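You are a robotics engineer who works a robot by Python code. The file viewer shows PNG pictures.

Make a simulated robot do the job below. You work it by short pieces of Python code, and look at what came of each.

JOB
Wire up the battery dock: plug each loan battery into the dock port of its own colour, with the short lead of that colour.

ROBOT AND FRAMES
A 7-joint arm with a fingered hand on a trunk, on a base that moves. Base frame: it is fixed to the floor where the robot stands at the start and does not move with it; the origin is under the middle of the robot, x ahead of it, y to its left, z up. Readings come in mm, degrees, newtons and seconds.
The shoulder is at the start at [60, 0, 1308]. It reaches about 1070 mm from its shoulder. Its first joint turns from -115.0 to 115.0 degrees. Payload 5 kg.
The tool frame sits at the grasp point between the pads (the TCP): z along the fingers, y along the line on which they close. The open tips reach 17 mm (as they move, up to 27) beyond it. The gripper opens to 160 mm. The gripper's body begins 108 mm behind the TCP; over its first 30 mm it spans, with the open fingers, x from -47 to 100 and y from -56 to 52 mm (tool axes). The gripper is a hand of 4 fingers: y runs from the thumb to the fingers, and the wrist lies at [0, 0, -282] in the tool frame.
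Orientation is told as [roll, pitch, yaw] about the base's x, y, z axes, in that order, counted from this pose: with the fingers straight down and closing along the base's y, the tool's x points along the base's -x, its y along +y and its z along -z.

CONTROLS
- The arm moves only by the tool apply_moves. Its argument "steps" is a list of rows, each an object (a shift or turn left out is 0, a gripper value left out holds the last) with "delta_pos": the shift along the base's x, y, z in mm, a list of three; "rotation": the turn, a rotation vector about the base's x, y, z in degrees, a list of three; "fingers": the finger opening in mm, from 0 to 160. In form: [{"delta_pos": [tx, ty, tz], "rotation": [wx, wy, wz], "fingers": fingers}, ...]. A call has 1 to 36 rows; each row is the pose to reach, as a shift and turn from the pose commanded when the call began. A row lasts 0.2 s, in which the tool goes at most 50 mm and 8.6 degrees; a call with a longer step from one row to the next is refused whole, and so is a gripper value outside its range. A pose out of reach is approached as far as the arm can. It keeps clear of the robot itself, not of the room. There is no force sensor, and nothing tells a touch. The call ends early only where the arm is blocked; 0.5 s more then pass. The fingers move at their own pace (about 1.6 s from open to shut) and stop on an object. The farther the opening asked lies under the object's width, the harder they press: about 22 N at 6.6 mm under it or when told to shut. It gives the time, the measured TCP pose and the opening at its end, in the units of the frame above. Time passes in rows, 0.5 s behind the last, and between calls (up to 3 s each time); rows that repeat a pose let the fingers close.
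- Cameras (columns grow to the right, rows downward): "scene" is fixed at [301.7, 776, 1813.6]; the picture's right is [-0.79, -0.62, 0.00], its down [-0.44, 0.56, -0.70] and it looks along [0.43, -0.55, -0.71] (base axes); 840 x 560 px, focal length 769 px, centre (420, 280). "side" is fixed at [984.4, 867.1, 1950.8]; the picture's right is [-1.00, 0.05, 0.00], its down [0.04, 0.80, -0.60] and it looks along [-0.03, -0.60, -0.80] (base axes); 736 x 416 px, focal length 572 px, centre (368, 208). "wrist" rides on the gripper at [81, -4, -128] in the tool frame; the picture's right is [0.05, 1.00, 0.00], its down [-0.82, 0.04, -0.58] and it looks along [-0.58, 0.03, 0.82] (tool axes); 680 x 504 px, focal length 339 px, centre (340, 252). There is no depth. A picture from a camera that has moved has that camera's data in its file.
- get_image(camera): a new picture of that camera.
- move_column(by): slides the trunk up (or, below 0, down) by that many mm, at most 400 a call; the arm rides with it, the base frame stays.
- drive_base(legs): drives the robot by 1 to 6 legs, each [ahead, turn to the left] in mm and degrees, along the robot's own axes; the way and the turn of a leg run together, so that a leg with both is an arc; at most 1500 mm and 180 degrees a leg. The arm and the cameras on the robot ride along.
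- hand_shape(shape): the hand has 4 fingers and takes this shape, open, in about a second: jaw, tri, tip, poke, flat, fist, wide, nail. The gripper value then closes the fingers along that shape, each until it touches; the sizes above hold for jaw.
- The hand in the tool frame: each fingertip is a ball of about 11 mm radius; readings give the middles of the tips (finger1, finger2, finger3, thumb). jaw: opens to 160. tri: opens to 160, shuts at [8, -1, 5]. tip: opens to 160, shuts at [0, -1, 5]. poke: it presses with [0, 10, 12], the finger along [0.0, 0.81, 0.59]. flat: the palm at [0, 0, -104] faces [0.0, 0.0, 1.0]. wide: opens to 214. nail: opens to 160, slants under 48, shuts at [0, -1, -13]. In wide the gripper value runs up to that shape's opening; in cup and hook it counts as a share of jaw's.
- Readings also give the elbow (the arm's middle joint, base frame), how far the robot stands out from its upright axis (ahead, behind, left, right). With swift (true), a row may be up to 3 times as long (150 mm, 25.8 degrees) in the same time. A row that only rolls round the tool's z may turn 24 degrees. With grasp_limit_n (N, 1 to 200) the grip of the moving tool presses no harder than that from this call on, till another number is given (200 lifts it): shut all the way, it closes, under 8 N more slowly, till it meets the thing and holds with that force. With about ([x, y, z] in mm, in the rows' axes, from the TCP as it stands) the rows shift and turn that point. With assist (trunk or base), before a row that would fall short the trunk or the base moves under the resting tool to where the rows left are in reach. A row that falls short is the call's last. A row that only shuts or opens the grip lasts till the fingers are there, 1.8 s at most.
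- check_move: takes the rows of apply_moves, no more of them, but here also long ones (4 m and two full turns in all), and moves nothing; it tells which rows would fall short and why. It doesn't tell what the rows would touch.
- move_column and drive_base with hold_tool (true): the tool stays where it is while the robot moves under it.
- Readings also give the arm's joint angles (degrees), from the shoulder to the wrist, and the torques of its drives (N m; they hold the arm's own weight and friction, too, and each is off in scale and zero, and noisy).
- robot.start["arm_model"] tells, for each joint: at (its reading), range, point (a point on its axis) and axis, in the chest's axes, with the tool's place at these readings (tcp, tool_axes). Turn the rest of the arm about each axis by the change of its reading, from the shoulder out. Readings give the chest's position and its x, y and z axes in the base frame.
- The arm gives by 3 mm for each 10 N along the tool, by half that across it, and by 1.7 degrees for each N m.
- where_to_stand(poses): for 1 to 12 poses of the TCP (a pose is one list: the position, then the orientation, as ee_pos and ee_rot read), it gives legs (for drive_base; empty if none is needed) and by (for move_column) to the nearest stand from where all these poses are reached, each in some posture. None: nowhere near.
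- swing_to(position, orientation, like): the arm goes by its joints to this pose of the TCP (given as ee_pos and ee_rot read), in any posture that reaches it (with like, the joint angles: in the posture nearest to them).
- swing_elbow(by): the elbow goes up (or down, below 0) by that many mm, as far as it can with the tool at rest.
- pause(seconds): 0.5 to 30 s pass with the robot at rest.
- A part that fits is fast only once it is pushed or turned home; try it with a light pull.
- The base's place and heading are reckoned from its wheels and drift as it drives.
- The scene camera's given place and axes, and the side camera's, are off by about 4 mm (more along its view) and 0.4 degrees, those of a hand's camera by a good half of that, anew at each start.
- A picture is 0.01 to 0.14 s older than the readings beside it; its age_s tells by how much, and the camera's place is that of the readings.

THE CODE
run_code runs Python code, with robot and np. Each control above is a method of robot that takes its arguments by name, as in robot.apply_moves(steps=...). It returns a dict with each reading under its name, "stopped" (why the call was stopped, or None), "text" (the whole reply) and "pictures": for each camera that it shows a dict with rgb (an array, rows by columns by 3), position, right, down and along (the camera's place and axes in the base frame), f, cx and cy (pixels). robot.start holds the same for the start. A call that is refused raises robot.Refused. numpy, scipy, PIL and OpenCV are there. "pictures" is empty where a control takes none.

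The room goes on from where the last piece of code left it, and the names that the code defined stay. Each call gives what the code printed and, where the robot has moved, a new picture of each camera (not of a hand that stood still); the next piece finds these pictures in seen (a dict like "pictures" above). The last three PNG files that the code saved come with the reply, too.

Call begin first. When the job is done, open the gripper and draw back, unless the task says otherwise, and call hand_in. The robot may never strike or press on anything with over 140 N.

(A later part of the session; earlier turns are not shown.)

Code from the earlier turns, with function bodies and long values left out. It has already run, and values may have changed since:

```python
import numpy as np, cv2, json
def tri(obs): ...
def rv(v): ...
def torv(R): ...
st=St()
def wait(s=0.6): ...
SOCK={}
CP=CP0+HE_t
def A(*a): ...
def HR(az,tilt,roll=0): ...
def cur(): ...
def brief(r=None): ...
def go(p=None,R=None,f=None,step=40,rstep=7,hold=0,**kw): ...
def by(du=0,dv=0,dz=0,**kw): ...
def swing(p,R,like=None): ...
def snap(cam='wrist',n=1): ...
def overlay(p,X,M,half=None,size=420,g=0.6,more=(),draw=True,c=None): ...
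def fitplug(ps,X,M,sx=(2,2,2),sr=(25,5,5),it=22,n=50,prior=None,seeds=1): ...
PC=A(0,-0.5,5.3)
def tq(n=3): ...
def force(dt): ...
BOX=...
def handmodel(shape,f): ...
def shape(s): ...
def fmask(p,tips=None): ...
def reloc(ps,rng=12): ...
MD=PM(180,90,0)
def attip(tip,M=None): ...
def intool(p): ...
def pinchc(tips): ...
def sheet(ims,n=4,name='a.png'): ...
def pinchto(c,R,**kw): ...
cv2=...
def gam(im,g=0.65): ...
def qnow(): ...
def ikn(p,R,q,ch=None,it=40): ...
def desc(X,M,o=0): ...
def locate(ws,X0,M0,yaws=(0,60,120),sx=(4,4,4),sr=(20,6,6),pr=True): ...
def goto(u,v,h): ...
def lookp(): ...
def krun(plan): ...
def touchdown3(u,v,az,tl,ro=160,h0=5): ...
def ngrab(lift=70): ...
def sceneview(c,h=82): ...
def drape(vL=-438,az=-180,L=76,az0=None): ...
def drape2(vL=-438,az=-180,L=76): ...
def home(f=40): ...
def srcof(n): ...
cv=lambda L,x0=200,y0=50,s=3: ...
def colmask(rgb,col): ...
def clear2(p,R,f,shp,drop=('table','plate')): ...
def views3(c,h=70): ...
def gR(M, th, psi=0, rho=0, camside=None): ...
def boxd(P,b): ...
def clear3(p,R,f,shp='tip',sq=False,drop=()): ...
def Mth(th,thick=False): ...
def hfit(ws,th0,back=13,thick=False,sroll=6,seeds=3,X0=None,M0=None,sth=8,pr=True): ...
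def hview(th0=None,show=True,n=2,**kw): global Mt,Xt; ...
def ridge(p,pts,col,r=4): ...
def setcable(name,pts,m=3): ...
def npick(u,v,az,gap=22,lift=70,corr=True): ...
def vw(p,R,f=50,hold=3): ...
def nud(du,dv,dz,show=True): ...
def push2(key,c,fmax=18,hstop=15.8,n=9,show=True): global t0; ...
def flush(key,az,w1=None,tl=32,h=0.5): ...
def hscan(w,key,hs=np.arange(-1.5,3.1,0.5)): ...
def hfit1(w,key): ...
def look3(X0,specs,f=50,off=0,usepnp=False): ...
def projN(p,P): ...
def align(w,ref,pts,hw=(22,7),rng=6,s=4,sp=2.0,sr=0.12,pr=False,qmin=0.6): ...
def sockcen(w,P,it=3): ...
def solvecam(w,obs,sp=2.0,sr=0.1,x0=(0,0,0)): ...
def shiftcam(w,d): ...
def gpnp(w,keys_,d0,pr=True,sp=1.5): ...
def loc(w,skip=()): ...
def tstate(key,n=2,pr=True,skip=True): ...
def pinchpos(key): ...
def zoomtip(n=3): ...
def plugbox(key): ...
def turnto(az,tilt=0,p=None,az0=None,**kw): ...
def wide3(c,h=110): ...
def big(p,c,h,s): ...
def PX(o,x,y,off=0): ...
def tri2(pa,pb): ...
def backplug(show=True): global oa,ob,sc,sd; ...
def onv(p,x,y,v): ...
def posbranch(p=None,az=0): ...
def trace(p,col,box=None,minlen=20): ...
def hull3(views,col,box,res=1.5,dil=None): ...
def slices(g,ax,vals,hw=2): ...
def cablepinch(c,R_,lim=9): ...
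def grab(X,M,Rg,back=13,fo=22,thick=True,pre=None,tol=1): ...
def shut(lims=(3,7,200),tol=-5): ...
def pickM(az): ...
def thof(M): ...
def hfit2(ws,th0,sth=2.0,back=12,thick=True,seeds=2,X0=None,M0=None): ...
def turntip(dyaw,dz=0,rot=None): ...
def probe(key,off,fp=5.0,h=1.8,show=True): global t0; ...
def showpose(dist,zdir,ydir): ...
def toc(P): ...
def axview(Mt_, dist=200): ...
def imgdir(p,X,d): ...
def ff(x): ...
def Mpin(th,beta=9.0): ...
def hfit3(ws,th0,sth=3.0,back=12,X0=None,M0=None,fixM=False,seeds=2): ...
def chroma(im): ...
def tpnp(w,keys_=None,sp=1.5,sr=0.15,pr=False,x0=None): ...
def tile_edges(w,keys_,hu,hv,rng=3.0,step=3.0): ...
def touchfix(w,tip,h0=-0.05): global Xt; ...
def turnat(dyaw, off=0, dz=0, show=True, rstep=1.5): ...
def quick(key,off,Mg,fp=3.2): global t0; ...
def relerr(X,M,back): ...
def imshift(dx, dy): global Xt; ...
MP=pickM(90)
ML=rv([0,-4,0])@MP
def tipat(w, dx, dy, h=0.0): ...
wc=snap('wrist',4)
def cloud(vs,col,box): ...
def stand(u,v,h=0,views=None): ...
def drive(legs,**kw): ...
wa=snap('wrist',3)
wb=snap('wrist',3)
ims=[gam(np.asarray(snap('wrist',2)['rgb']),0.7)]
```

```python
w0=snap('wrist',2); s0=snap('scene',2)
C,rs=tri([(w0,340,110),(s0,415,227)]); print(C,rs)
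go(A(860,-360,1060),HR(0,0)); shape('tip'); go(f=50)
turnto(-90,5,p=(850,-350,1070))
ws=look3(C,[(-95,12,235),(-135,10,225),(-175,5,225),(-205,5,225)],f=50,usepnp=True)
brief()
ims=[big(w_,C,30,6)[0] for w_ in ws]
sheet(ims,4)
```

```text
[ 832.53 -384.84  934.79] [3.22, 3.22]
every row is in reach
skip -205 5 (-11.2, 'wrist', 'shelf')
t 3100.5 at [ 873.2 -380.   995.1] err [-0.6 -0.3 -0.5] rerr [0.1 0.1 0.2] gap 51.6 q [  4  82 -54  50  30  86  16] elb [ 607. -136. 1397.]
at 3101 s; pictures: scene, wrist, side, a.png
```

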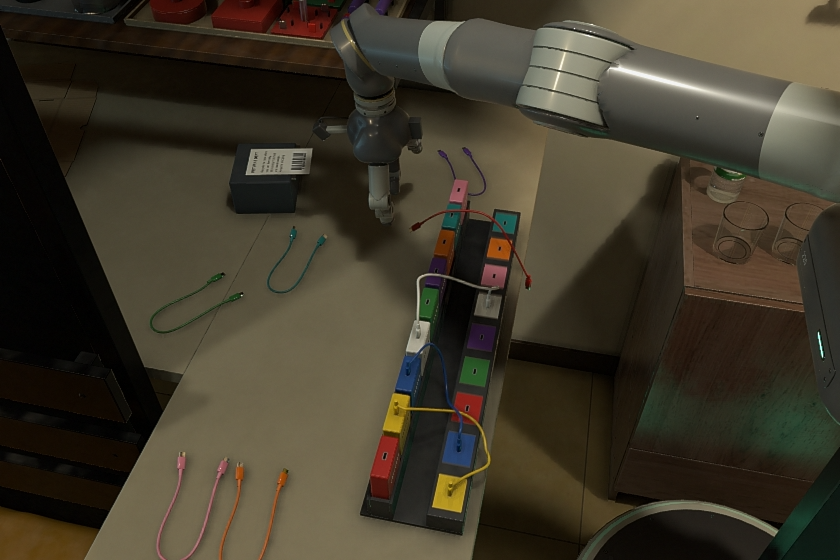

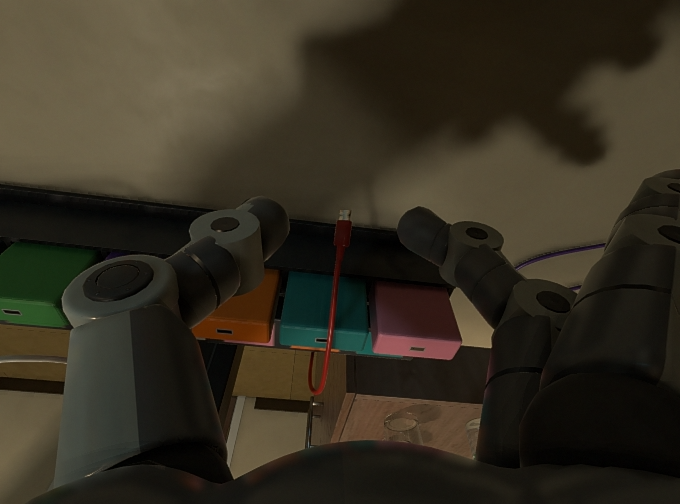

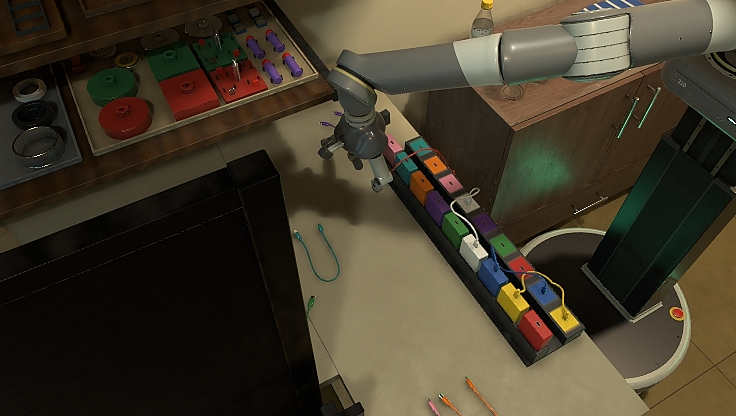

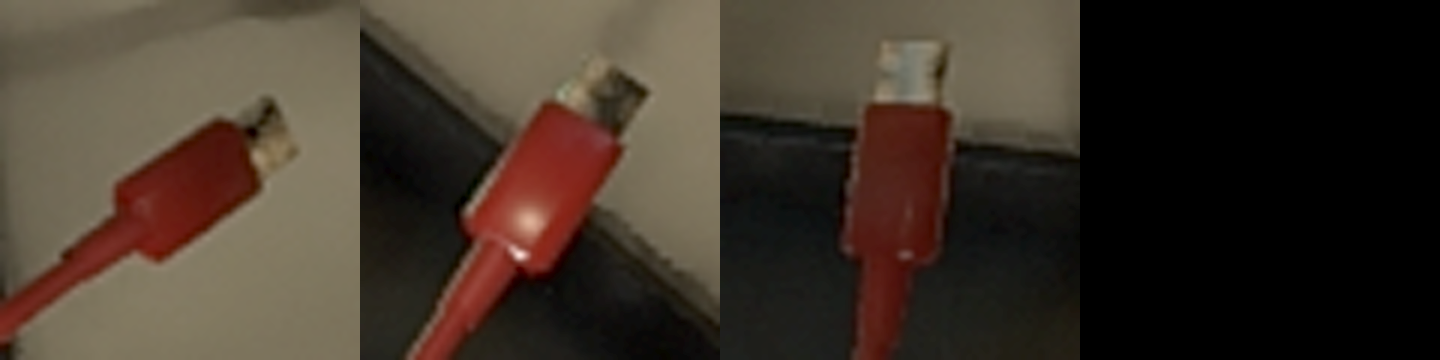

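```python
print(srcof('Mth')); print(srcof('thof')); print(srcof('desc')); print(srcof('graspR'))
M0=rv([0,-50,0])@MD; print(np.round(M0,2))
X,M,w2=locate(ws,C+M0[:,0]*8,M0,yaws=(0,45,90,135),sr=(20,10,10))
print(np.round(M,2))
ims=[overlay(w_,X,M,size=330,half=28) for w_ in w2]
sheet(ims,3)
```

```text
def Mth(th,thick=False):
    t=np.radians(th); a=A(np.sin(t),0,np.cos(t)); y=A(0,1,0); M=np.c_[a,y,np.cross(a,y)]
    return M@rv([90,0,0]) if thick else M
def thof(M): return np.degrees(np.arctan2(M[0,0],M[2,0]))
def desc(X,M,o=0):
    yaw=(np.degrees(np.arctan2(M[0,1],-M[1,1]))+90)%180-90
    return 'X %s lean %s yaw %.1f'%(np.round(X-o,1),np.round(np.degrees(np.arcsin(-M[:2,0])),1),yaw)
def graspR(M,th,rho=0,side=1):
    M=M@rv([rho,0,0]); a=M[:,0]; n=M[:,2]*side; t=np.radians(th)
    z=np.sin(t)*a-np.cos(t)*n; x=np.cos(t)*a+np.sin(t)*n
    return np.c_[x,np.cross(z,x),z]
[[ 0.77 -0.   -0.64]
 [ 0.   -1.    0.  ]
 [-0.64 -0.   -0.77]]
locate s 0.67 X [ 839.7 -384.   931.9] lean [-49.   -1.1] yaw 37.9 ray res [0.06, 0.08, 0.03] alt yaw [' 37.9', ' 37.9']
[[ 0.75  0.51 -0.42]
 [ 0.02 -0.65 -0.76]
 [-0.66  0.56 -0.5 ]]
at 3101 s; pictures: a.png
```

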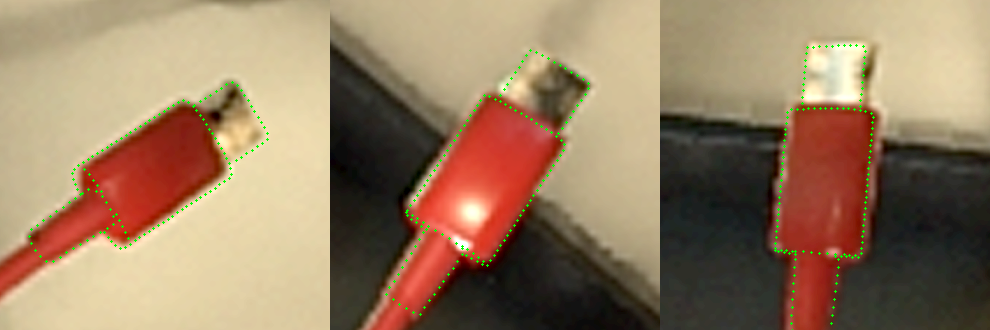

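```python
def tgrasps(X,M,back=15.3,ths=(15,22,30,38,45),dls=(-30,-22,-15,-8,0,8,15,22,30),fo=20,top=14,minc=2):
    out=[]; a=M[:,0]; cg=X-a*back
    for sg in (1,-1):
        for dl in dls:
            M2=M@rv([dl,0,0]); wv=M2[:,1]*sg
            for th in ths:
                t=np.radians(th); z=a*np.cos(t)-wv*np.sin(t); x=a*np.sin(t)+wv*np.cos(t); R_=np.c_[x,np.cross(z,x),z]
                if z[2]>-0.55: continue
                p_=cg-R_@PC; c1=clear3(p_,R_,fo); c2=clear3(p_,R_,0,sq=True); c=min(c1,c2)
                if c[0]<minc: continue
                out.append((abs(dl),-c[0],sg,dl,th,c,R_))
    out.sort(key=lambda r:r[:2])
    for i,r in enumerate(out[:top]):
        R_=r[6]; q,e=ikn(cg-R_@PC,R_,qnow()); print(i,r[2:6],'z',np.round(R_[:,2],2),'y',np.round(R_[:,1],2),np.round(q),round(e,3))
    return out
gs=tgrasps(X,M,dls=(-45,-38,-30,-22,-15,-8,0,8,15,22,30,38,45),top=20)
```

```text
0 (1, -45, 45, (6.3, 'f3s', 'bats')) z [ 0.07 -0.04 -1.  ] y [ 0.07 -1.    0.04] [ -2.  77. -48.  75.  49.  60.   8.] 0.0
at 3101 s; pictures: none, as the robot has not moved
```

```python
a=M[:,0]; cg=X-a*15.3
for dl in (-45,-35,-25,-15):
    wv=(M@rv([dl,0,0]))[:,1]
    for th in (30,40,50,60):
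        t=np.radians(th); z=a*np.cos(t)-wv*np.sin(t); x=a*np.sin(t)+wv*np.cos(t); R_=np.c_[x,np.cross(z,x),z]; p_=cg-R_@PC
        print(dl,th,clear3(p_,R_,16),clear3(p_,R_,0,sq=True),np.round(z,2))
for dl in (0,-15,15):
  for sg in (1,-1):
    n=(M@rv([dl,0,0]))[:,2]*sg
    for th in (10,25,40):
        t=np.radians(th); z=a*np.cos(t)-n*np.sin(t); x=a*np.sin(t)+n*np.cos(t); R_=np.c_[x,np.cross(z,x),z]; p_=cg-R_@PC
        print('width',dl,sg,th,clear3(p_,R_,20),clear3(p_,R_,0,sq=True),np.round(z,2))
```

```text
-45 30 (3.3, 'f3', 'bats') (-4.7, 'f3s', 'bats') [ 0.33 -0.02 -0.94]
-45 40 (12.3, 'f3', 'bats') (2.4, 'f3s', 'bats') [ 0.16 -0.03 -0.99]
-45 50 (20.3, 'f3', 'bats') (8.2, 'f3s', 'holder') [-0.02 -0.05 -1.  ]
-45 60 (24.2, 'th', 'holder') (11.8, 'f3s', 'bats') [-0.19 -0.06 -0.98]
-35 30 (-4.7, 'f3', 'bats') (-16.2, 'f3s', 'bats') [ 0.33  0.07 -0.94]
-35 40 (-0.3, 'f3', 'bats') (-7.9, 'f3s', 'holder') [ 0.16  0.08 -0.98]
-35 50 (7.3, 'f3', 'bats') (-8.0, 'f3s', 'holder') [-0.02  0.09 -1.  ]
-35 60 (-11.2, 'wrist', 'shelf') (-11.2, 'wrist', 'shelf') [-0.19  0.09 -0.98]
-25 30 (-12.7, 'f3', 'bats') (-22.4, 'f3s', 'bats') [ 0.34  0.15 -0.93]
-25 40 (-8.2, 'f3', 'bats') (-18.2, 'f3s', 'holder') [ 0.17  0.19 -0.97]
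-25 50 (-2.5, 'wrist', 'shelf') (-18.5, 'f3s', 'holder') [-0.    0.22 -0.98]
-25 60 (-49.0, 'wrist', 'shelf') (-49.0, 'wrist', 'shelf') [-0.17  0.24 -0.95]
-15 30 (-7.6, 'f3', 'holder') (-29.4, 'f3s', 'holder') [ 0.35  0.23 -0.91]
-15 40 (-12.0, 'f3', 'bats') (-27.7, 'f3s', 'holder') [ 0.19  0.29 -0.94]
-15 50 (-7.0, 'f3', 'bats') (-28.1, 'f3s', 'holder') [ 0.03  0.34 -0.94]
-15 60 (-43.4, 'wrist', 'shelf') (-43.4, 'wrist', 'shelf') [-0.14  0.38 -0.91]
width 0 1 10 (-24.5, 'f1', 'table') (-24.8, 'f3s', 'holder') [ 0.82  0.15 -0.56]
width 0 1 25 (-25.3, 'f1', 'table') (-28.3, 'f3s', 'holder') [ 0.86  0.34 -0.38]
width 0 1 40 (-26.4, 'f2', 'holder') (-27.9, 'f3s', 'holder') [ 0.85  0.5  -0.18]
width 0 -1 10 (-21.5, 'th', 'bats') (-23.3, 'th', 'bats') [ 0.67 -0.11 -0.73]
width 0 -1 25 (-22.5, 'th', 'bats') (-24.1, 'th', 'bats') [ 0.51 -0.3  -0.81]
width 0 -1 40 (-19.8, 'th', 'bats') (-18.4, 'th', 'bats') [ 0.31 -0.47 -0.82]
width -15 1 10 (-24.0, 'f1', 'table') (-27.4, 'f3s', 'holder') [ 0.79  0.18 -0.59]
width -15 1 25 (-24.2, 'f1', 'table') (-25.3, 'f3s', 'holder') [ 0.8   0.4  -0.45]
width -15 1 40 (-27.9, 'f2', 'holder') (-27.4, 'f1', 'table') [ 0.75  0.59 -0.29]
width -15 -1 10 (-24.9, 'th', 'bats') (-23.7, 'th', 'bats') [ 0.7  -0.14 -0.7 ]
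width -15 -1 25 (-21.9, 'th', 'bats') (-24.4, 'th', 'bats') [ 0.57 -0.36 -0.74]
width -15 -1 40 (-23.6, 'th', 'bats') (-25.6, 'th', 'bats') [ 0.4  -0.56 -0.72]
width 15 1 10 (-22.7, 'f3', 'holder') (-28.1, 'f1s', 'holder') [ 0.84  0.12 -0.54]
width 15 1 25 (-23.5, 'f3', 'holder') (-27.1, 'f1s', 'holder') [ 0.91  0.26 -0.33]
width 15 1 40 (-24.1, 'f1', 'table') (-24.1, 'f1', 'table') [ 0.92  0.38 -0.1 ]
width 15 -1 10 (-23.6, 'th', 'bats') (-22.1, 'th', 'bats') [ 0.65 -0.08 -0.76]
width 15 -1 25 (-20.4, 'th', 'bats') (-19.1, 'th', 'bats') [ 0.46 -0.22 -0.86]
width 15 -1 40 (-6.7, 'th', 'bats') (-5.4, 'th', 'bats') [ 0.24 -0.35 -0.91]
at 3101 s; pictures: none, as the robot has not moved
```

```python
def gR2(M,dl,th,sg=1):
    a=M[:,0]; wv=(M@rv([dl,0,0]))[:,1]*sg; t=np.radians(th); z=a*np.cos(t)-wv*np.sin(t); x=a*np.sin(t)+wv*np.cos(t); return np.c_[x,np.cross(z,x),z]
Rg=gR2(M,-43,44); p_=cg-Rg@PC; print(clear3(p_,Rg,22),clear3(p_,Rg,0,sq=True))
ims=[]
pinchto(cg+A(10,0,50),Rg,f=22); pinchto(cg+A(2,0,15),Rg,tol=1); pinchto(cg,Rg,step=8,hold=3,tol=1)
e,w,Xn=relerr(X,M,15.3)
if np.linalg.norm(e)>0.9: by(*e,hold=2,tol=0); e,w,Xn=relerr(X,M,15.3)
ims.append(overlay(w,Xn,M,size=400,half=40))
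for l in (1.5,3,7):
    go(f=0,hold=6,tol=-5,grasp_limit_n=l); print('gap',st.r['finger_gap']); zoomtip()
sheet(ims,4)
```

```text
(13.1, 'f3', 'bats') (2.9, 'f3s', 'holder')
rel err [-2.  -1.   0.4]
rel err [-0.  -0.4  0.8]
gap 9.3
gap 10.1
gap 6.8
at 3111 s; pictures: scene, wrist, side, a.png
```

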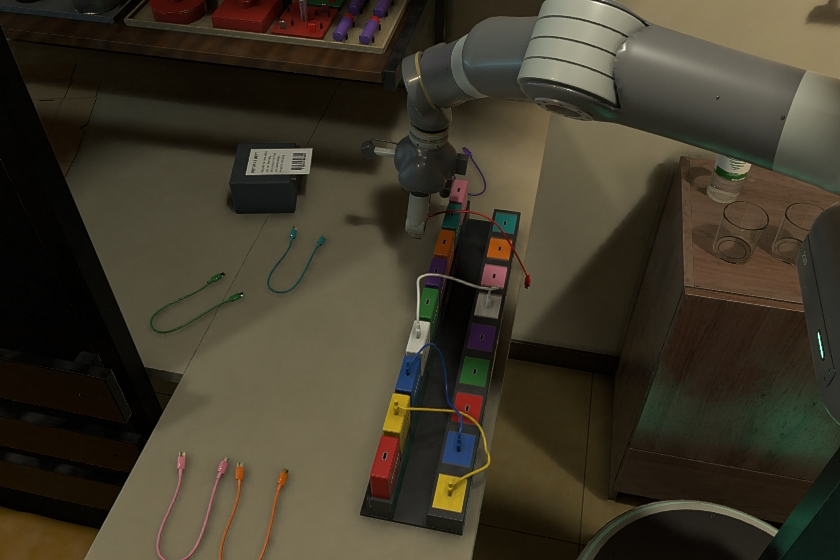

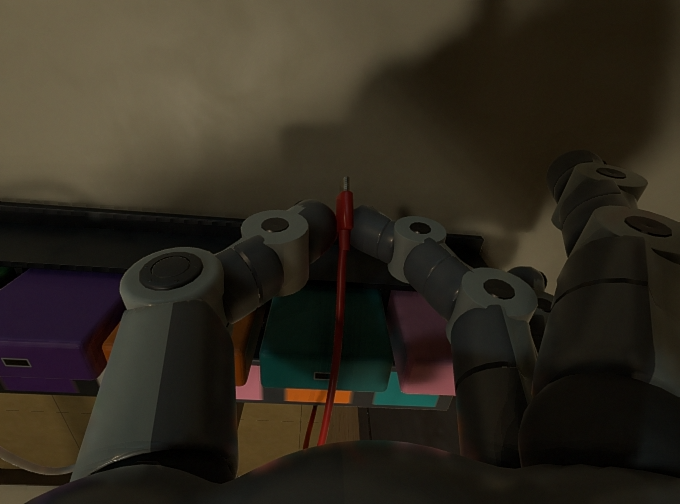

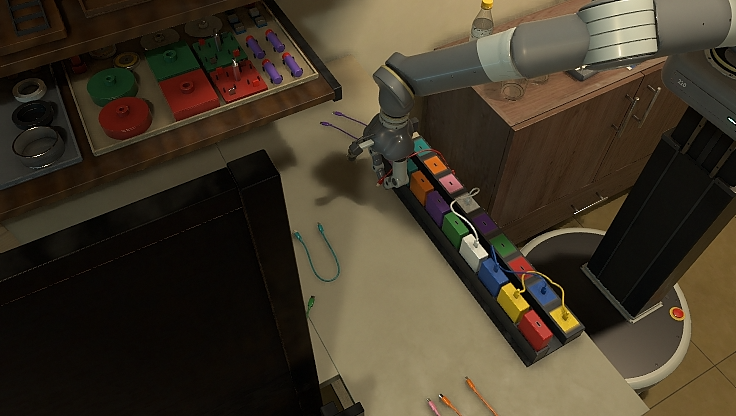

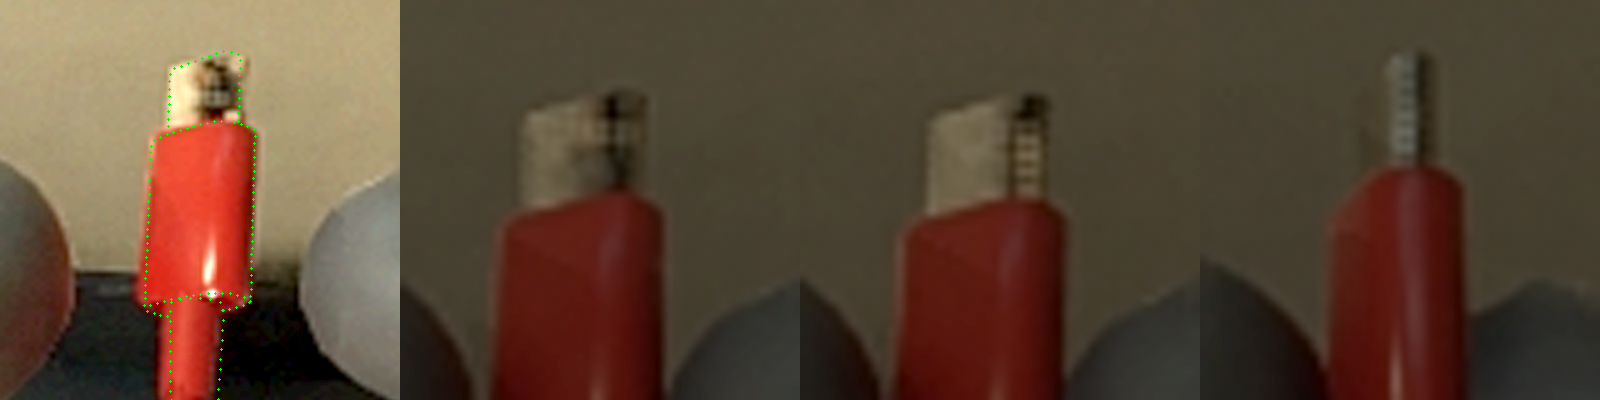

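```python
ims=[]
def zoomp(n=3):
    w=snap('wrist',n); ims.append(gam(cv2.resize(np.asarray(w['rgb'])[165:255,300:390],(360,360),interpolation=cv2.INTER_CUBIC),0.7)); return w
zoomp(); wait(2); print(st.r['finger_gap']); zoomp()
go(f=18,hold=5,tol=-5); w=zoomp(); fmask(w)
rs=[]
for dl in (-40,-25,-10,0): rs+=fitplug([w],Xn,M@rv([dl,0,0]),sx=(1.5,1.5,1.5),sr=(8,3,3),seeds=1)
rs.sort(key=lambda r:-r[0])
for s_,X_,M_ in rs: print(round(s_,3),desc(X_,M_),np.round(torv(M.T@M_),1))
ims.append(overlay(w,rs[0][1],rs[0][2],size=360,half=45))
sheet(ims,4)
```

```text
6.8
0.639 X [ 835.5 -385.7  932.7] lean [-52.1   0.7] yaw 30.5 [5.1 0.8 3.5]
0.638 X [ 835.6 -385.6  933. ] lean [-52.5   0.7] yaw 30.2 [5.1 1.  3.8]
0.636 X [ 835.9 -385.7  933.8] lean [-49.8   1.4] yaw 28.1 [ 8.7 -1.2  2.4]
0.556 X [ 834.4 -383.8  934.3] lean [-41.6  -2.4] yaw 88.3 [-39.   -1.5  -7.4]
at 3115 s; pictures: scene, wrist, side, a.png
```

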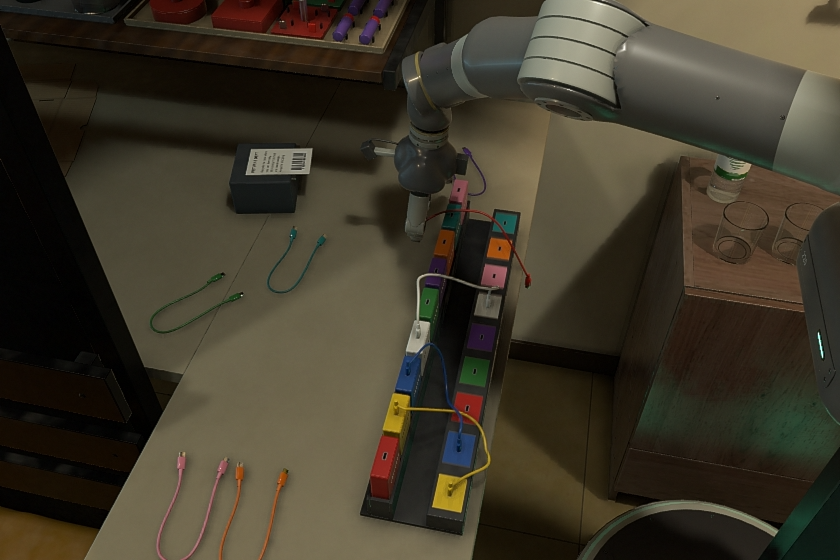

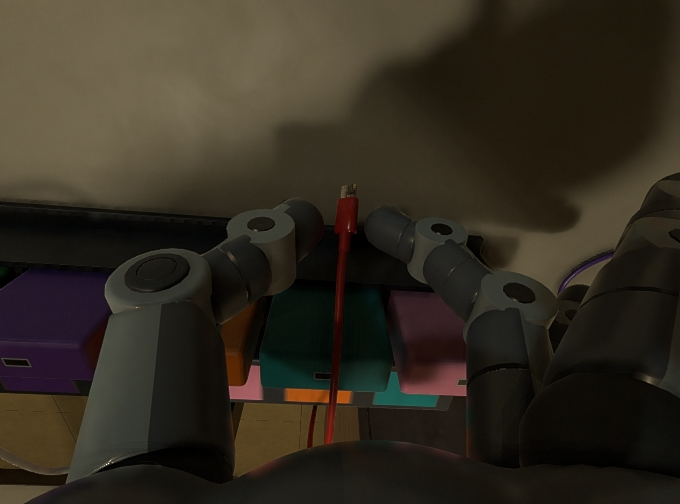

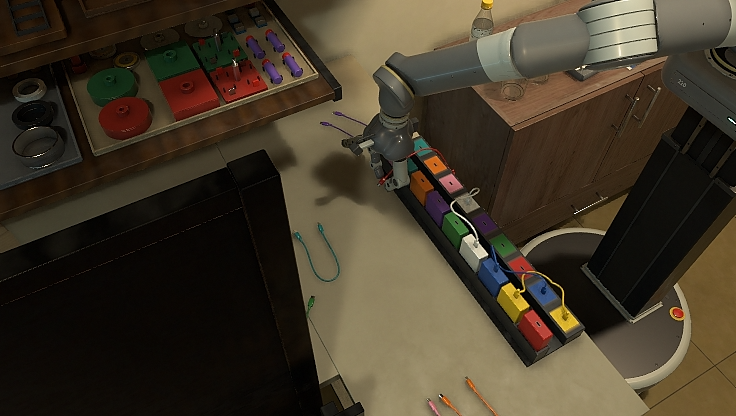

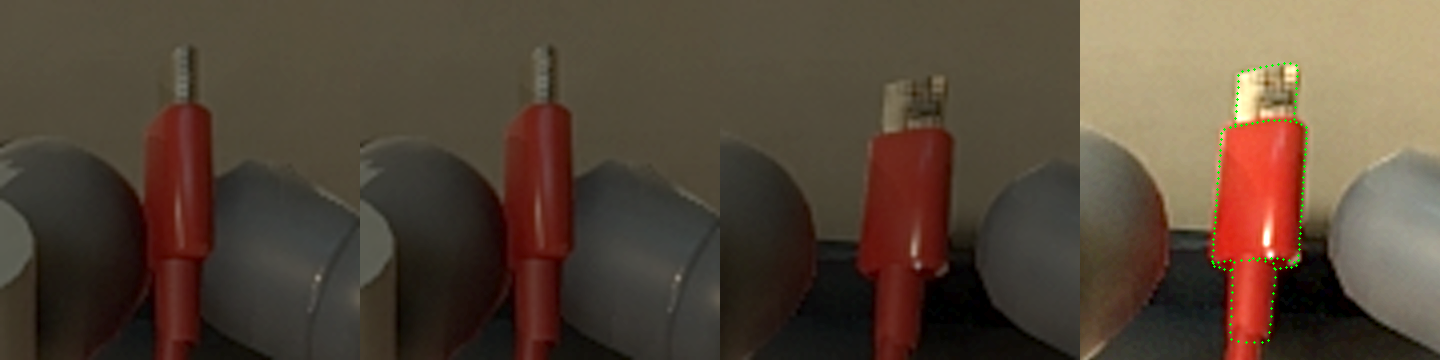

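```python
ims=[]
e,w,Xn=relerr(X,M@rv([4,0,0]),15.3)
wv=(M@rv([-43,0,0]))[:,1]
by(*(e+wv*2.2-M[:,0]*0.0),hold=3,tol=-1)
e,w,Xn=relerr(X,M@rv([4,0,0]),15.3); print('along w',e@wv,'along a',e@M[:,0]); zoomp()
for l in (3,9,200):
    go(f=0,hold=5,tol=-5,grasp_limit_n=l); print('gap',st.r['finger_gap']); zoomp()
sheet(ims,4)
```

```text
rel err [-0.7 -1.1  1.2]
rel err [-1.2  0.4 -0.7]
along w -1.2773165357794114 along a -0.49021097600258323
gap 7.3
gap 6.1
gap 4.2
at 3121 s; pictures: scene, wrist, side, a.png
```

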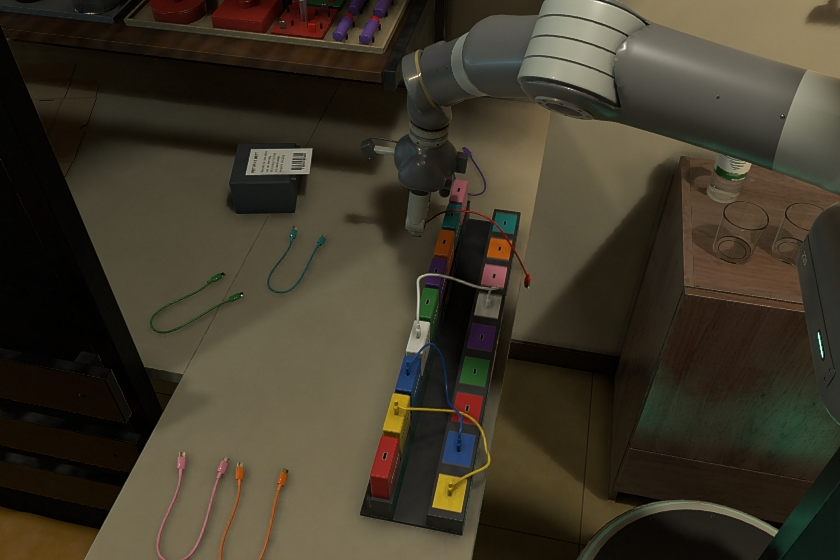

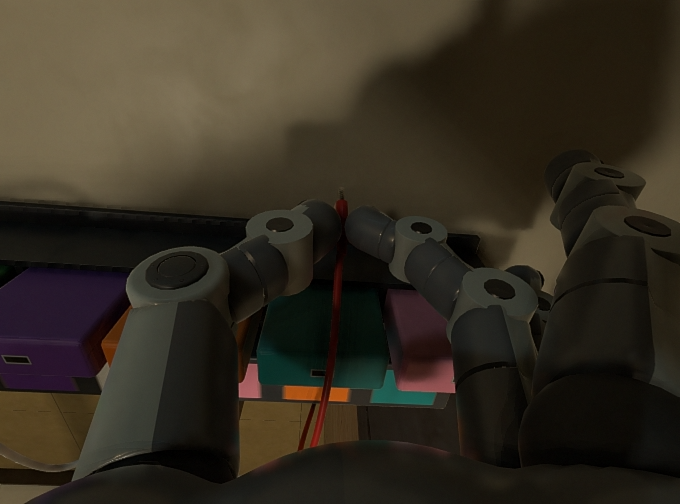

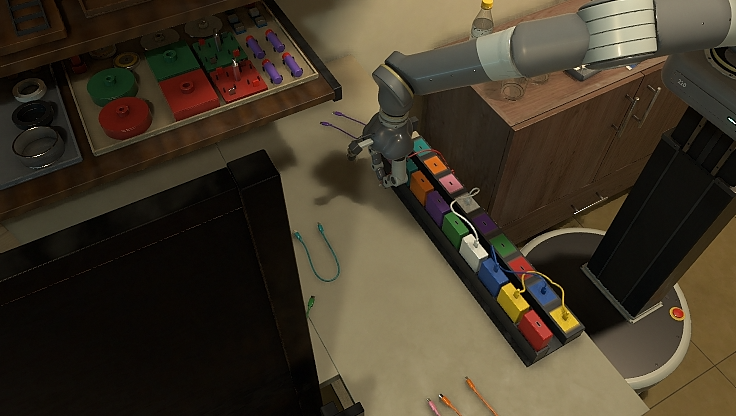

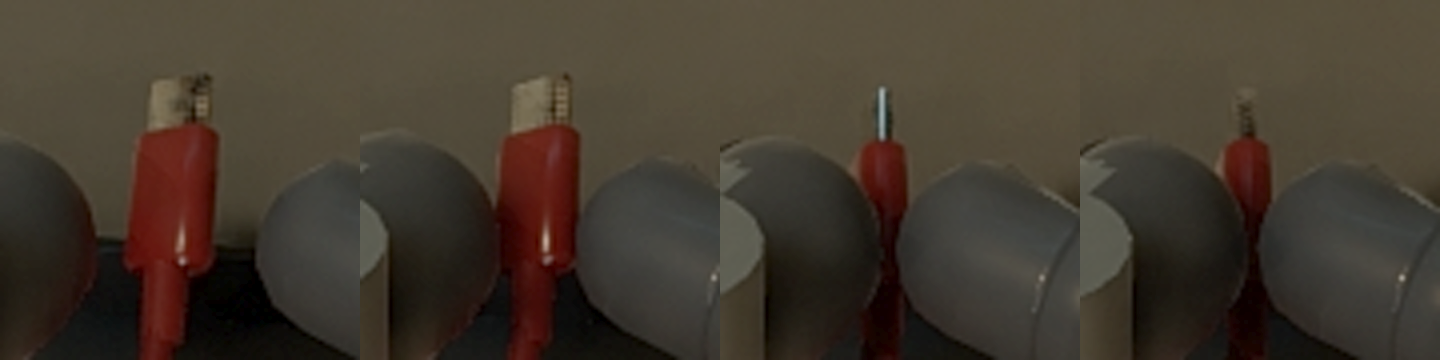

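```python
print(st.r['finger_gap'],force(tq(3)-tq(1)))
by(-3,10,25,step=10,tol=0,hold=2); print(st.r['finger_gap'])
wa=snap('wrist',4)
def hfit4(ws,th0,back=15,offw=0,sth=6,seeds=3):
    qs=[intool(w) for w in ws]; pc=np.mean([pinchc(w['tips']) for w in ws],0); pc=A(pc[0],pc[1],0.5*pc[2]+2.4)
    def prior(X,M):
        d=M.T@(pc-X); rl=np.degrees(np.arcsin(np.clip(M[1,1],-1,1)))+8.8*np.sin(np.radians(thof(M)))+1
        return 0.004*(d[2]/1.0)**2+0.004*((d[1]-offw)/3)**2+0.004*(rl/1.5)**2+0.004*((thof(M)-th0)/sth)**2+0.004*((d[0]+back)/2.5)**2
    res=[]
    for t_ in (th0-8,th0,th0+8):
        M0=Mpin(t_,8.8)@rv([1,0,0]); res+=fitplug(qs,pc+M0[:,0]*back-M0[:,1]*offw,M0,sx=(1.2,1.2,1.2),sr=(1,3,3),prior=prior,seeds=1)
    res.sort(key=lambda r:-r[0])
    for s,Xa,Ma in res: print('  %.3f th %.1f side %.1f roll %.1f'%(s,thof(Ma),np.degrees(np.arcsin(Ma[1,0])),np.degrees(np.arcsin(Ma[1,1]))),'pinch in plug',np.round(Ma.T@(pc-Xa),1),'tip',np.round(Xa+7.3*Ma[:,0],1))
    return res[0][1],res[0][2]
print(np.round(Mpin(44),2))
Xt,Mt=hfit4([wa],42,offw=0)
ims=[overlay(intool(wa),Xt,Mt,size=450,half=45),overlay(intool(wa),Xt,Mt,size=450,half=45,draw=False)]
sheet(ims,2); print(wa['tips'])
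```

```text
4.2 [-0.04 -0.13  0.18]
4.2
[[ 0.69 -0.72 -0.  ]
 [-0.11 -0.11 -0.99]
 [ 0.71  0.69 -0.16]]
  0.426 th 37.6 side -2.5 roll -6.7 pinch in plug [-13.2  -1.7  -1.2] tip [11.5 -2.8 21.9]
  0.426 th 40.6 side -2.6 roll -6.6 pinch in plug [-13.3  -2.5  -1.1] tip [11.9 -2.8 21.9]
  0.426 th 40.6 side -2.7 roll -6.5 pinch in plug [-13.3  -2.5  -1.1] tip [11.8 -2.8 21.9]
[[ 29.9  93.5   5.4]
 [  0.4  11.    5.4]
 [-29.9  93.7   3.7]
 [  0.2 -14.1   4. ]]
at 3123 s; pictures: scene, wrist, side, a.png
```

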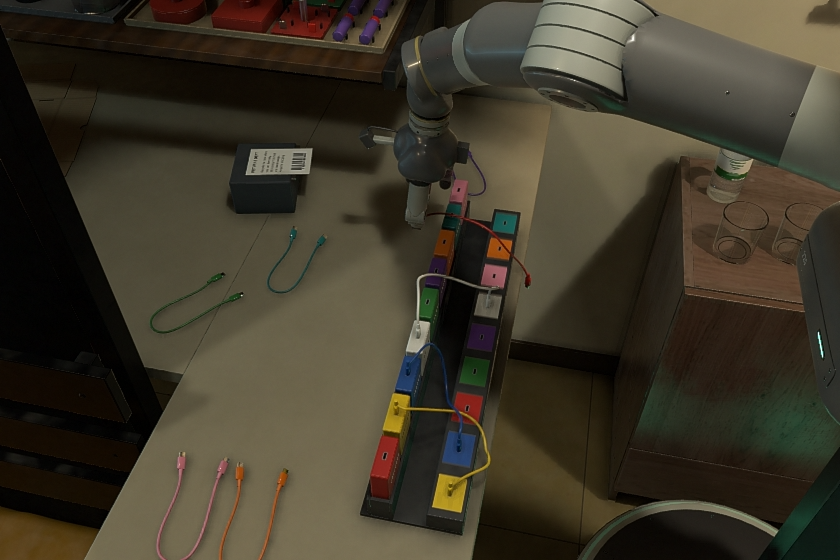

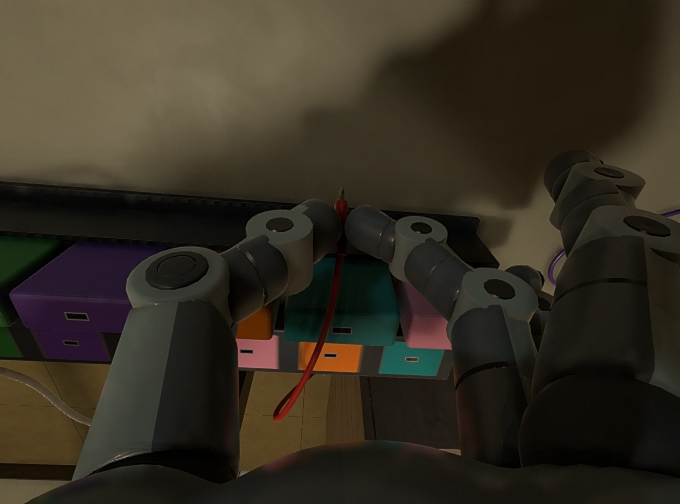

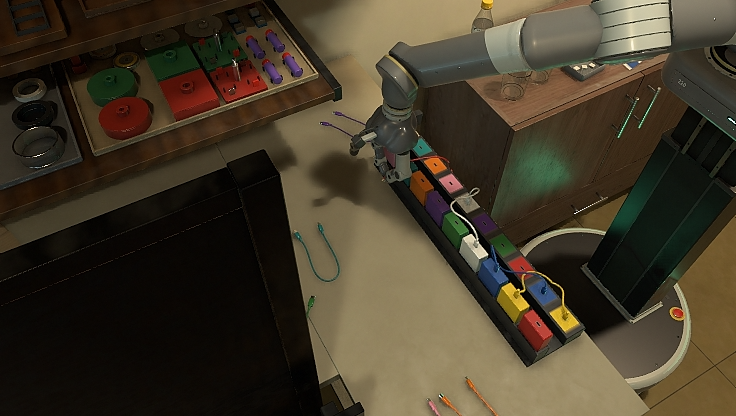

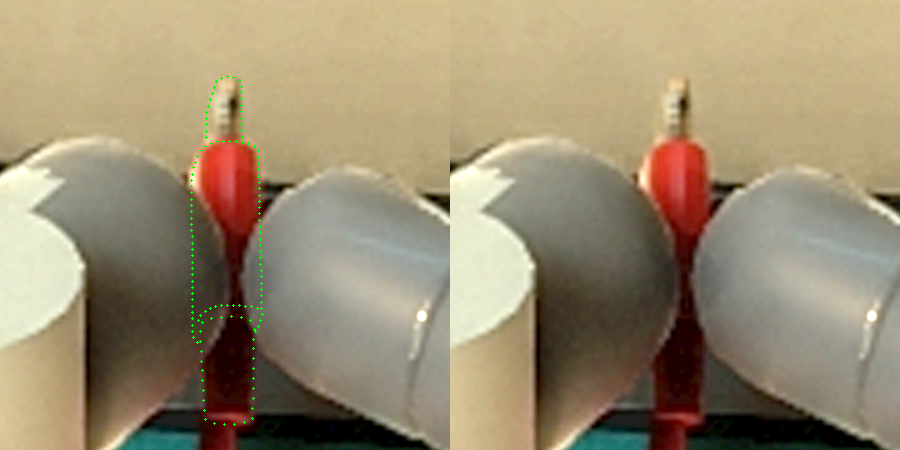

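```python
key='Pred'; sk=SOCK[key]
go(A(790,-360,1080),HR(-178,0),step=25); go(A(700,-330,1200),HR(-170,0),step=30); go(A(620,-250,1240),HR(-160,0),step=30)
turnto(-30,5,p=(610,-120,1220)); wb=snap('wrist',4)
turnto(80,30,p=(590,-40,1170)); wc=snap('wrist',4); brief()
Xt,Mt=hfit4([wb,wc],40,back=13.5,offw=-2)
MP=pickM(90)
for ln in (0,-3):
  for d in (0,3,4.5):
    p_,R_=attip(sk+A(0,0,-d),rv([0,ln,0])@MP); q,e=ikn(p_,R_,qnow()); print(ln,d,clear3(p_,R_,3,sq=True),clear3(p_,R_,3,sq=True,drop=('bar',)),np.round(q),round(e,3))
ims=[overlay(intool(w),Xt,Mt,size=400,half=45) for w in (wb,wc)]+[overlay(intool(wc),Xt,Mt,size=400,half=45,draw=False)]
sheet(ims,3)
```

```text
Traceback (most recent call last):
  File "code437", line 2, in <module>
    go(A(790,-360,1080),HR(-178,0),step=25); go(A(700,-330,1200),HR(-170,0),step=30); go(A(620,-250,1240),HR(-160,0),step=30)
    ~~^^^^^^^^^^^^^^^^^^^^^^^^^^^^^^^^^^^^^
RuntimeError: would touch (1.6, 'f3s', 'bats') at row 0 [ 817. -373.  996.]
at 3123 s; pictures: none, as the robot has not moved
```

```python
by(0,0,60,step=15,tol=1)
go(A(790,-360,1090),HR(-178,0),step=25); go(A(700,-330,1200),HR(-170,0),step=30); go(A(620,-250,1240),HR(-160,0),step=30)
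turnto(-30,5,p=(610,-120,1220)); wb=snap('wrist',4)
turnto(80,30,p=(590,-40,1170)); wc=snap('wrist',4); brief()
Xt,Mt=hfit4([wb,wc],40,back=13.5,offw=-2)
MP=pickM(90)
for ln in (0,-3):
  for d in (0,3,4.5):
    p_,R_=attip(sk+A(0,0,-d),rv([0,ln,0])@MP); q,e=ikn(p_,R_,qnow()); print(ln,d,clear3(p_,R_,3,sq=True),clear3(p_,R_,3,sq=True,drop=('bar',)),np.round(q),round(e,3))
ims=[overlay(intool(w),Xt,Mt,size=400,half=45) for w in (wb,wc)]+[overlay(intool(wc),Xt,Mt,size=400,half=45,draw=False)]
sheet(ims,3)
```

```text
every row is in reach
every row is in reach
every row is in reach
every row is in reach
t 3148.1 at [ 590.3  -41.7 1170.8] err [ 0.3 -1.7  0.8] rerr [-0.2  0.2 -0.2] gap 2.0 q [  84   42   78  138  -31   39 -172] elb [ 292. -340. 1649.] 
  0.493 th 44.7 side -4.1 roll -7.2 pinch in plug [-13.8  -2.8  -0.8] tip [12.8 -2.8 21.6]
  0.493 th 44.7 side -4.0 roll -7.1 pinch in plug [-14.   -3.6  -0.7] tip [12.4 -2.8 22.4]
  0.491 th 42.0 side -4.1 roll -6.9 pinch in plug [-14.1  -3.   -0.7] tip [12.  -2.8 22.6]
0 0 (-6.8, 'cam', 'archW9') (-6.8, 'cam', 'archW9') [  71.  109.   75.   97.  -89.   81. -171.] 0.367
0 3 (-6.0, 'cam', 'archW9') (-6.0, 'cam', 'archW9') [  71.  109.   75.   97.  -89.   81. -171.] 0.37
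0 4.5 (-5.4, 'cam', 'archW9') (-5.4, 'cam', 'archW9') [  71.  109.   75.   97.  -89.   81. -171.] 0.371
-3 0 (-7.0, 'cam', 'archW9') (-7.0, 'cam', 'archW9') [  73.  109.   75.   99.  -89.   78. -171.] 0.366
-3 3 (-6.4, 'cam', 'archW9') (-6.4, 'cam', 'archW9') [  73.  109.   74.   99.  -89.   78. -171.] 0.369
-3 4.5 (-5.9, 'cam', 'archW9') (-5.9, 'cam', 'archW9') [  73.  109.   74.   99.  -89.   78. -171.] 0.371
at 3149 s; pictures: scene, wrist, side, a.png
```

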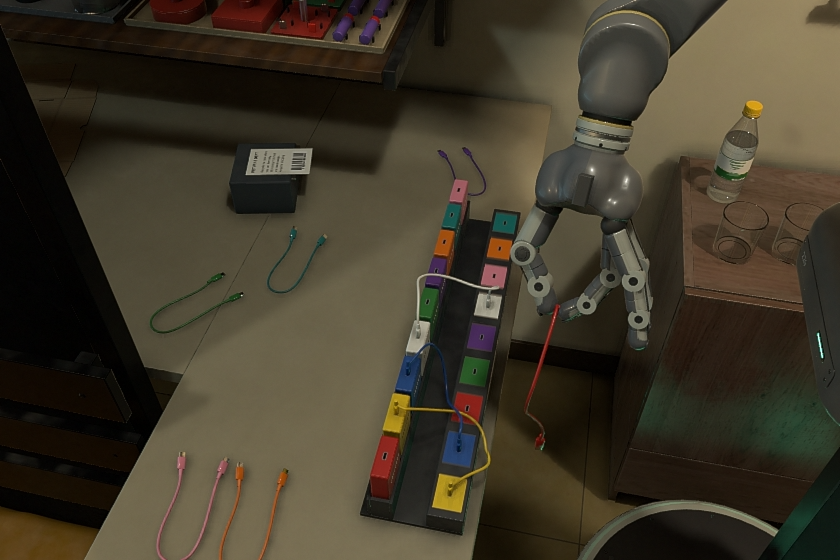

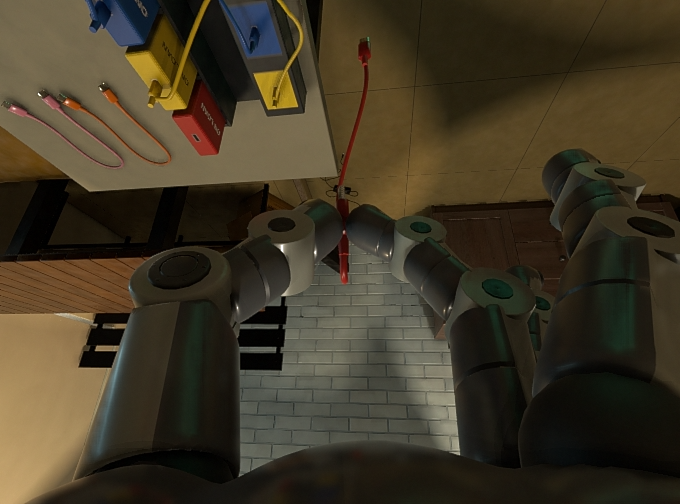

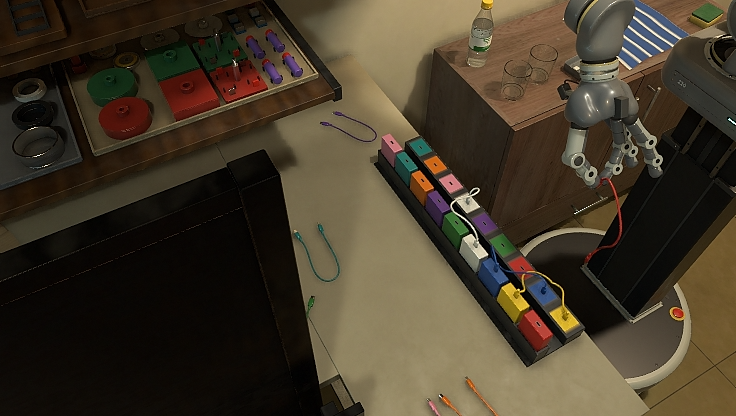

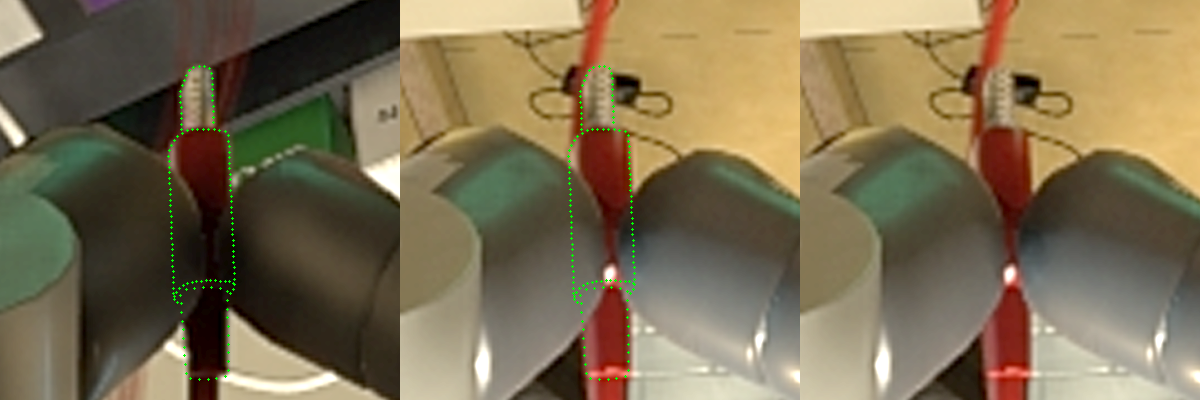

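```python
print(srcof('pathcheck')); 
def allsols(p_,R_,n=60,seed=0):
    rng=np.random.default_rng(seed); out=[]
    for i in range(n):
        q0_=A(rng.uniform(-60,100),rng.uniform(20,100),rng.uniform(-90,90),rng.uniform(70,135),rng.uniform(-150,150),rng.uniform(-100,100),rng.uniform(-160,160))
        q,e=ikn(p_,R_,q0_)
        if e<0.003 and not any(np.abs(q-o).max()<20 for o in out): out.append(q)
    out.sort(key=lambda q:(q[5]>0,q[6]>0,q[2]))
    return out
p_,R_=attip(sk+A(0,0,-2),MP)
for q in allsols(p_,R_): print(np.round(q))
print(clear3(p_,R_,3,sq=True,drop=[k for k in BOX if k.startswith('arch')]),clear3(p_,R_,3,sq=True,drop=['bar']+[k for k in BOX if k.startswith('arch')]), p_+R_@CP)
```

```text
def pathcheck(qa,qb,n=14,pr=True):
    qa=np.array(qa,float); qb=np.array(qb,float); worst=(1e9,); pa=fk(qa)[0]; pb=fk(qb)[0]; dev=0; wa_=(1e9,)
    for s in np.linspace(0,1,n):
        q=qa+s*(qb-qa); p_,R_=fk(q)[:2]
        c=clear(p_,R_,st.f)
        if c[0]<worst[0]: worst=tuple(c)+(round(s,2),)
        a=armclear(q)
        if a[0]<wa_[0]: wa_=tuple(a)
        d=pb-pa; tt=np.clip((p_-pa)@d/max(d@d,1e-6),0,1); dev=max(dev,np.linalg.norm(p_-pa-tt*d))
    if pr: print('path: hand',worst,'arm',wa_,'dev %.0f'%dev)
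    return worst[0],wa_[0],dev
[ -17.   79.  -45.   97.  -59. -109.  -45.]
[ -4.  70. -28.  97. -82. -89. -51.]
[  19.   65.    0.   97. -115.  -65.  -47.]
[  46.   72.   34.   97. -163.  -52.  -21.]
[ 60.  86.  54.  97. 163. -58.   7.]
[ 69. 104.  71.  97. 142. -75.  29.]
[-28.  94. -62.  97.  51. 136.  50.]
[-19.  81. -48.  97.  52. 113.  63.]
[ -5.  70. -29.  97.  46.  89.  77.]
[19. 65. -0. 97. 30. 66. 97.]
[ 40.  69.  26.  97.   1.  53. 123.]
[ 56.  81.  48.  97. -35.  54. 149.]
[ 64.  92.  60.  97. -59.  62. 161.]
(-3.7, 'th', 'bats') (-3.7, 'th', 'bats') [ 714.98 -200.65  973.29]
at 3149 s; pictures: none, as the robot has not moved
```

```python
arch=[k for k in BOX if k.startswith('arch')]
for ln in (0,-3,-5,-7):
  for yw in (0,-2,2):
    Mx=rv([0,ln,0])@rv([0,0,yw])@MP
    r=[]
    for d in (0,3.5):
        p_,R_=attip(sk+A(0,0,-d),Mx); r+=[clear3(p_,R_,3,sq=True,drop=['bar']+arch),clear3(p_,R_,3,sq=True,drop=['bats']+arch)]
    print(ln,yw,r)
P_,nm=handmodel('tip',3); nm=np.array(nm); print(np.round(P_[nm=='th'],1)); print(np.round(P_[nm=='thnail'],1)); print(np.round(P_[nm=='f2nail'],1))
```

```text
0 0 [(-3.7, 'th', 'bats'), (4.4, 'thnail', 'bar'), (-3.7, 'th', 'bats'), (0.9, 'thnail', 'bar')]
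0 -2 [(-2.4, 'th', 'bats'), (4.4, 'thnail', 'bar'), (-2.4, 'th', 'bats'), (0.9, 'thnail', 'bar')]
0 2 [(-5.0, 'th', 'bats'), (4.4, 'thnail', 'bar'), (-5.0, 'th', 'bats'), (0.9, 'thnail', 'bar')]
-3 0 [(-0.2, 'th', 'bats'), (5.0, 'thnail', 'bar'), (-0.5, 'th', 'bats'), (1.5, 'thnail', 'bar')]
-3 -2 [(1.1, 'th', 'bats'), (5.0, 'thnail', 'bar'), (0.9, 'th', 'bats'), (1.5, 'thnail', 'bar')]
-3 2 [(-1.5, 'th', 'bats'), (5.0, 'thnail', 'bar'), (-1.8, 'th', 'bats'), (1.5, 'thnail', 'bar')]
-5 0 [(2.4, 'th', 'bats'), (4.6, 'f2nail', 'bar'), (1.8, 'th', 'bats'), (1.1, 'f2nail', 'bar')]
-5 -2 [(3.7, 'th', 'bats'), (4.6, 'f2nail', 'bar'), (3.1, 'th', 'bats'), (1.1, 'f2nail', 'bar')]
-5 2 [(1.2, 'th', 'bats'), (4.6, 'f2nail', 'bar'), (0.5, 'th', 'bats'), (1.1, 'f2nail', 'bar')]
-7 0 [(5.2, 'th', 'bats'), (4.1, 'f2nail', 'bar'), (4.3, 'th', 'bats'), (0.6, 'f2nail', 'bar')]
-7 -2 [(6.5, 'th', 'bats'), (4.1, 'f2nail', 'bar'), (5.6, 'th', 'bats'), (0.6, 'f2nail', 'bar')]
-7 2 [(4.1, 'th', 'bats'), (4.1, 'f2nail', 'bar'), (3.1, 'th', 'bats'), (0.6, 'f2nail', 'bar')]
[[   0.   -15.3    4.4   12.5]
 [   0.   -19.2   -3.6   12.8]
 [   0.   -23.1  -11.7   13. ]
 [   0.   -27.   -19.7   13.3]
 [   0.   -27.   -19.7   13.5]
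 [   0.   -33.9  -28.8   13.9]
 [   0.   -40.7  -37.8   14.2]
 [   0.   -47.6  -46.9   14.6]
 [   0.   -54.4  -56.    15. ]
 [   0.   -54.4  -56.    15. ]
 [   0.   -50.1  -67.8   15.1]
 [   0.   -45.9  -79.6   15.2]
 [   0.   -41.6  -91.4   15.3]
 [   0.   -37.3 -103.2   15.4]
 [   0.   -33.  -115.    15.5]]
[[ -5.  -14.5  20.5   1. ]
 [  5.  -14.5  20.5   1. ]]
[[-5.  11.5 21.   1. ]
 [ 5.  11.5 21.   1. ]]
at 3149 s; pictures: none, as the robot has not moved
```

```python
turnto(-30,5,p=(610,-60,1220),az0=80); brief()
turnto(-150,5,p=(610,-60,1220)); brief()
turnto(-275,25,p=(600,-50,1170)); brief()
ML=rv([0,-5,0])@rv([0,0,-1])@MP
p_,R_=attip(sk+A(0,0,40),ML)
go(A(590,-49,1020),R_,step=25); brief()
go(A(640,-50,990),R_,step=15,ign=arch); go(p_,R_,step=12,ign=arch,hold=2); brief()
```

```text
every row is in reach
every row is in reach
t 3158.2 at [ 608.9  -60.  1218.7] err [-1.1  0.  -1.3] rerr [ 0.2  0.1 -0.1] gap 0.8 q [102 -12 103 132   2  48 -82] elb [ 284.   -3. 1745.] 
every row is in reach
would fall short: row 1 (row 1: joint 1, 2 at its end (1 is at the shoulder); short by 2.0 mm and 20.0 degrees; another posture of the arm reaches the last pose; with assist the robot looks for a place from which the rows are in reach)
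Traceback (most recent call last):
  File "code441", line 2, in <module>
    turnto(-150,5,p=(610,-60,1220)); brief()
    ~~~~~~^^^^^^^^^^^^^^^^^^^^^^^^^
  File "code313", line 10, in turnto
    if not chk([wp]): raise RuntimeError('unreachable at az %.0f'%(a0+(az-a0)*s))
                      ^^^^^^^^^^^^^^^^^^^^^^^^^^^^^^^^^^^^^^^^^^^^^^^^^^^^^^^^^^^
RuntimeError: unreachable at az -150
at 3162 s; pictures: scene, wrist, side
```

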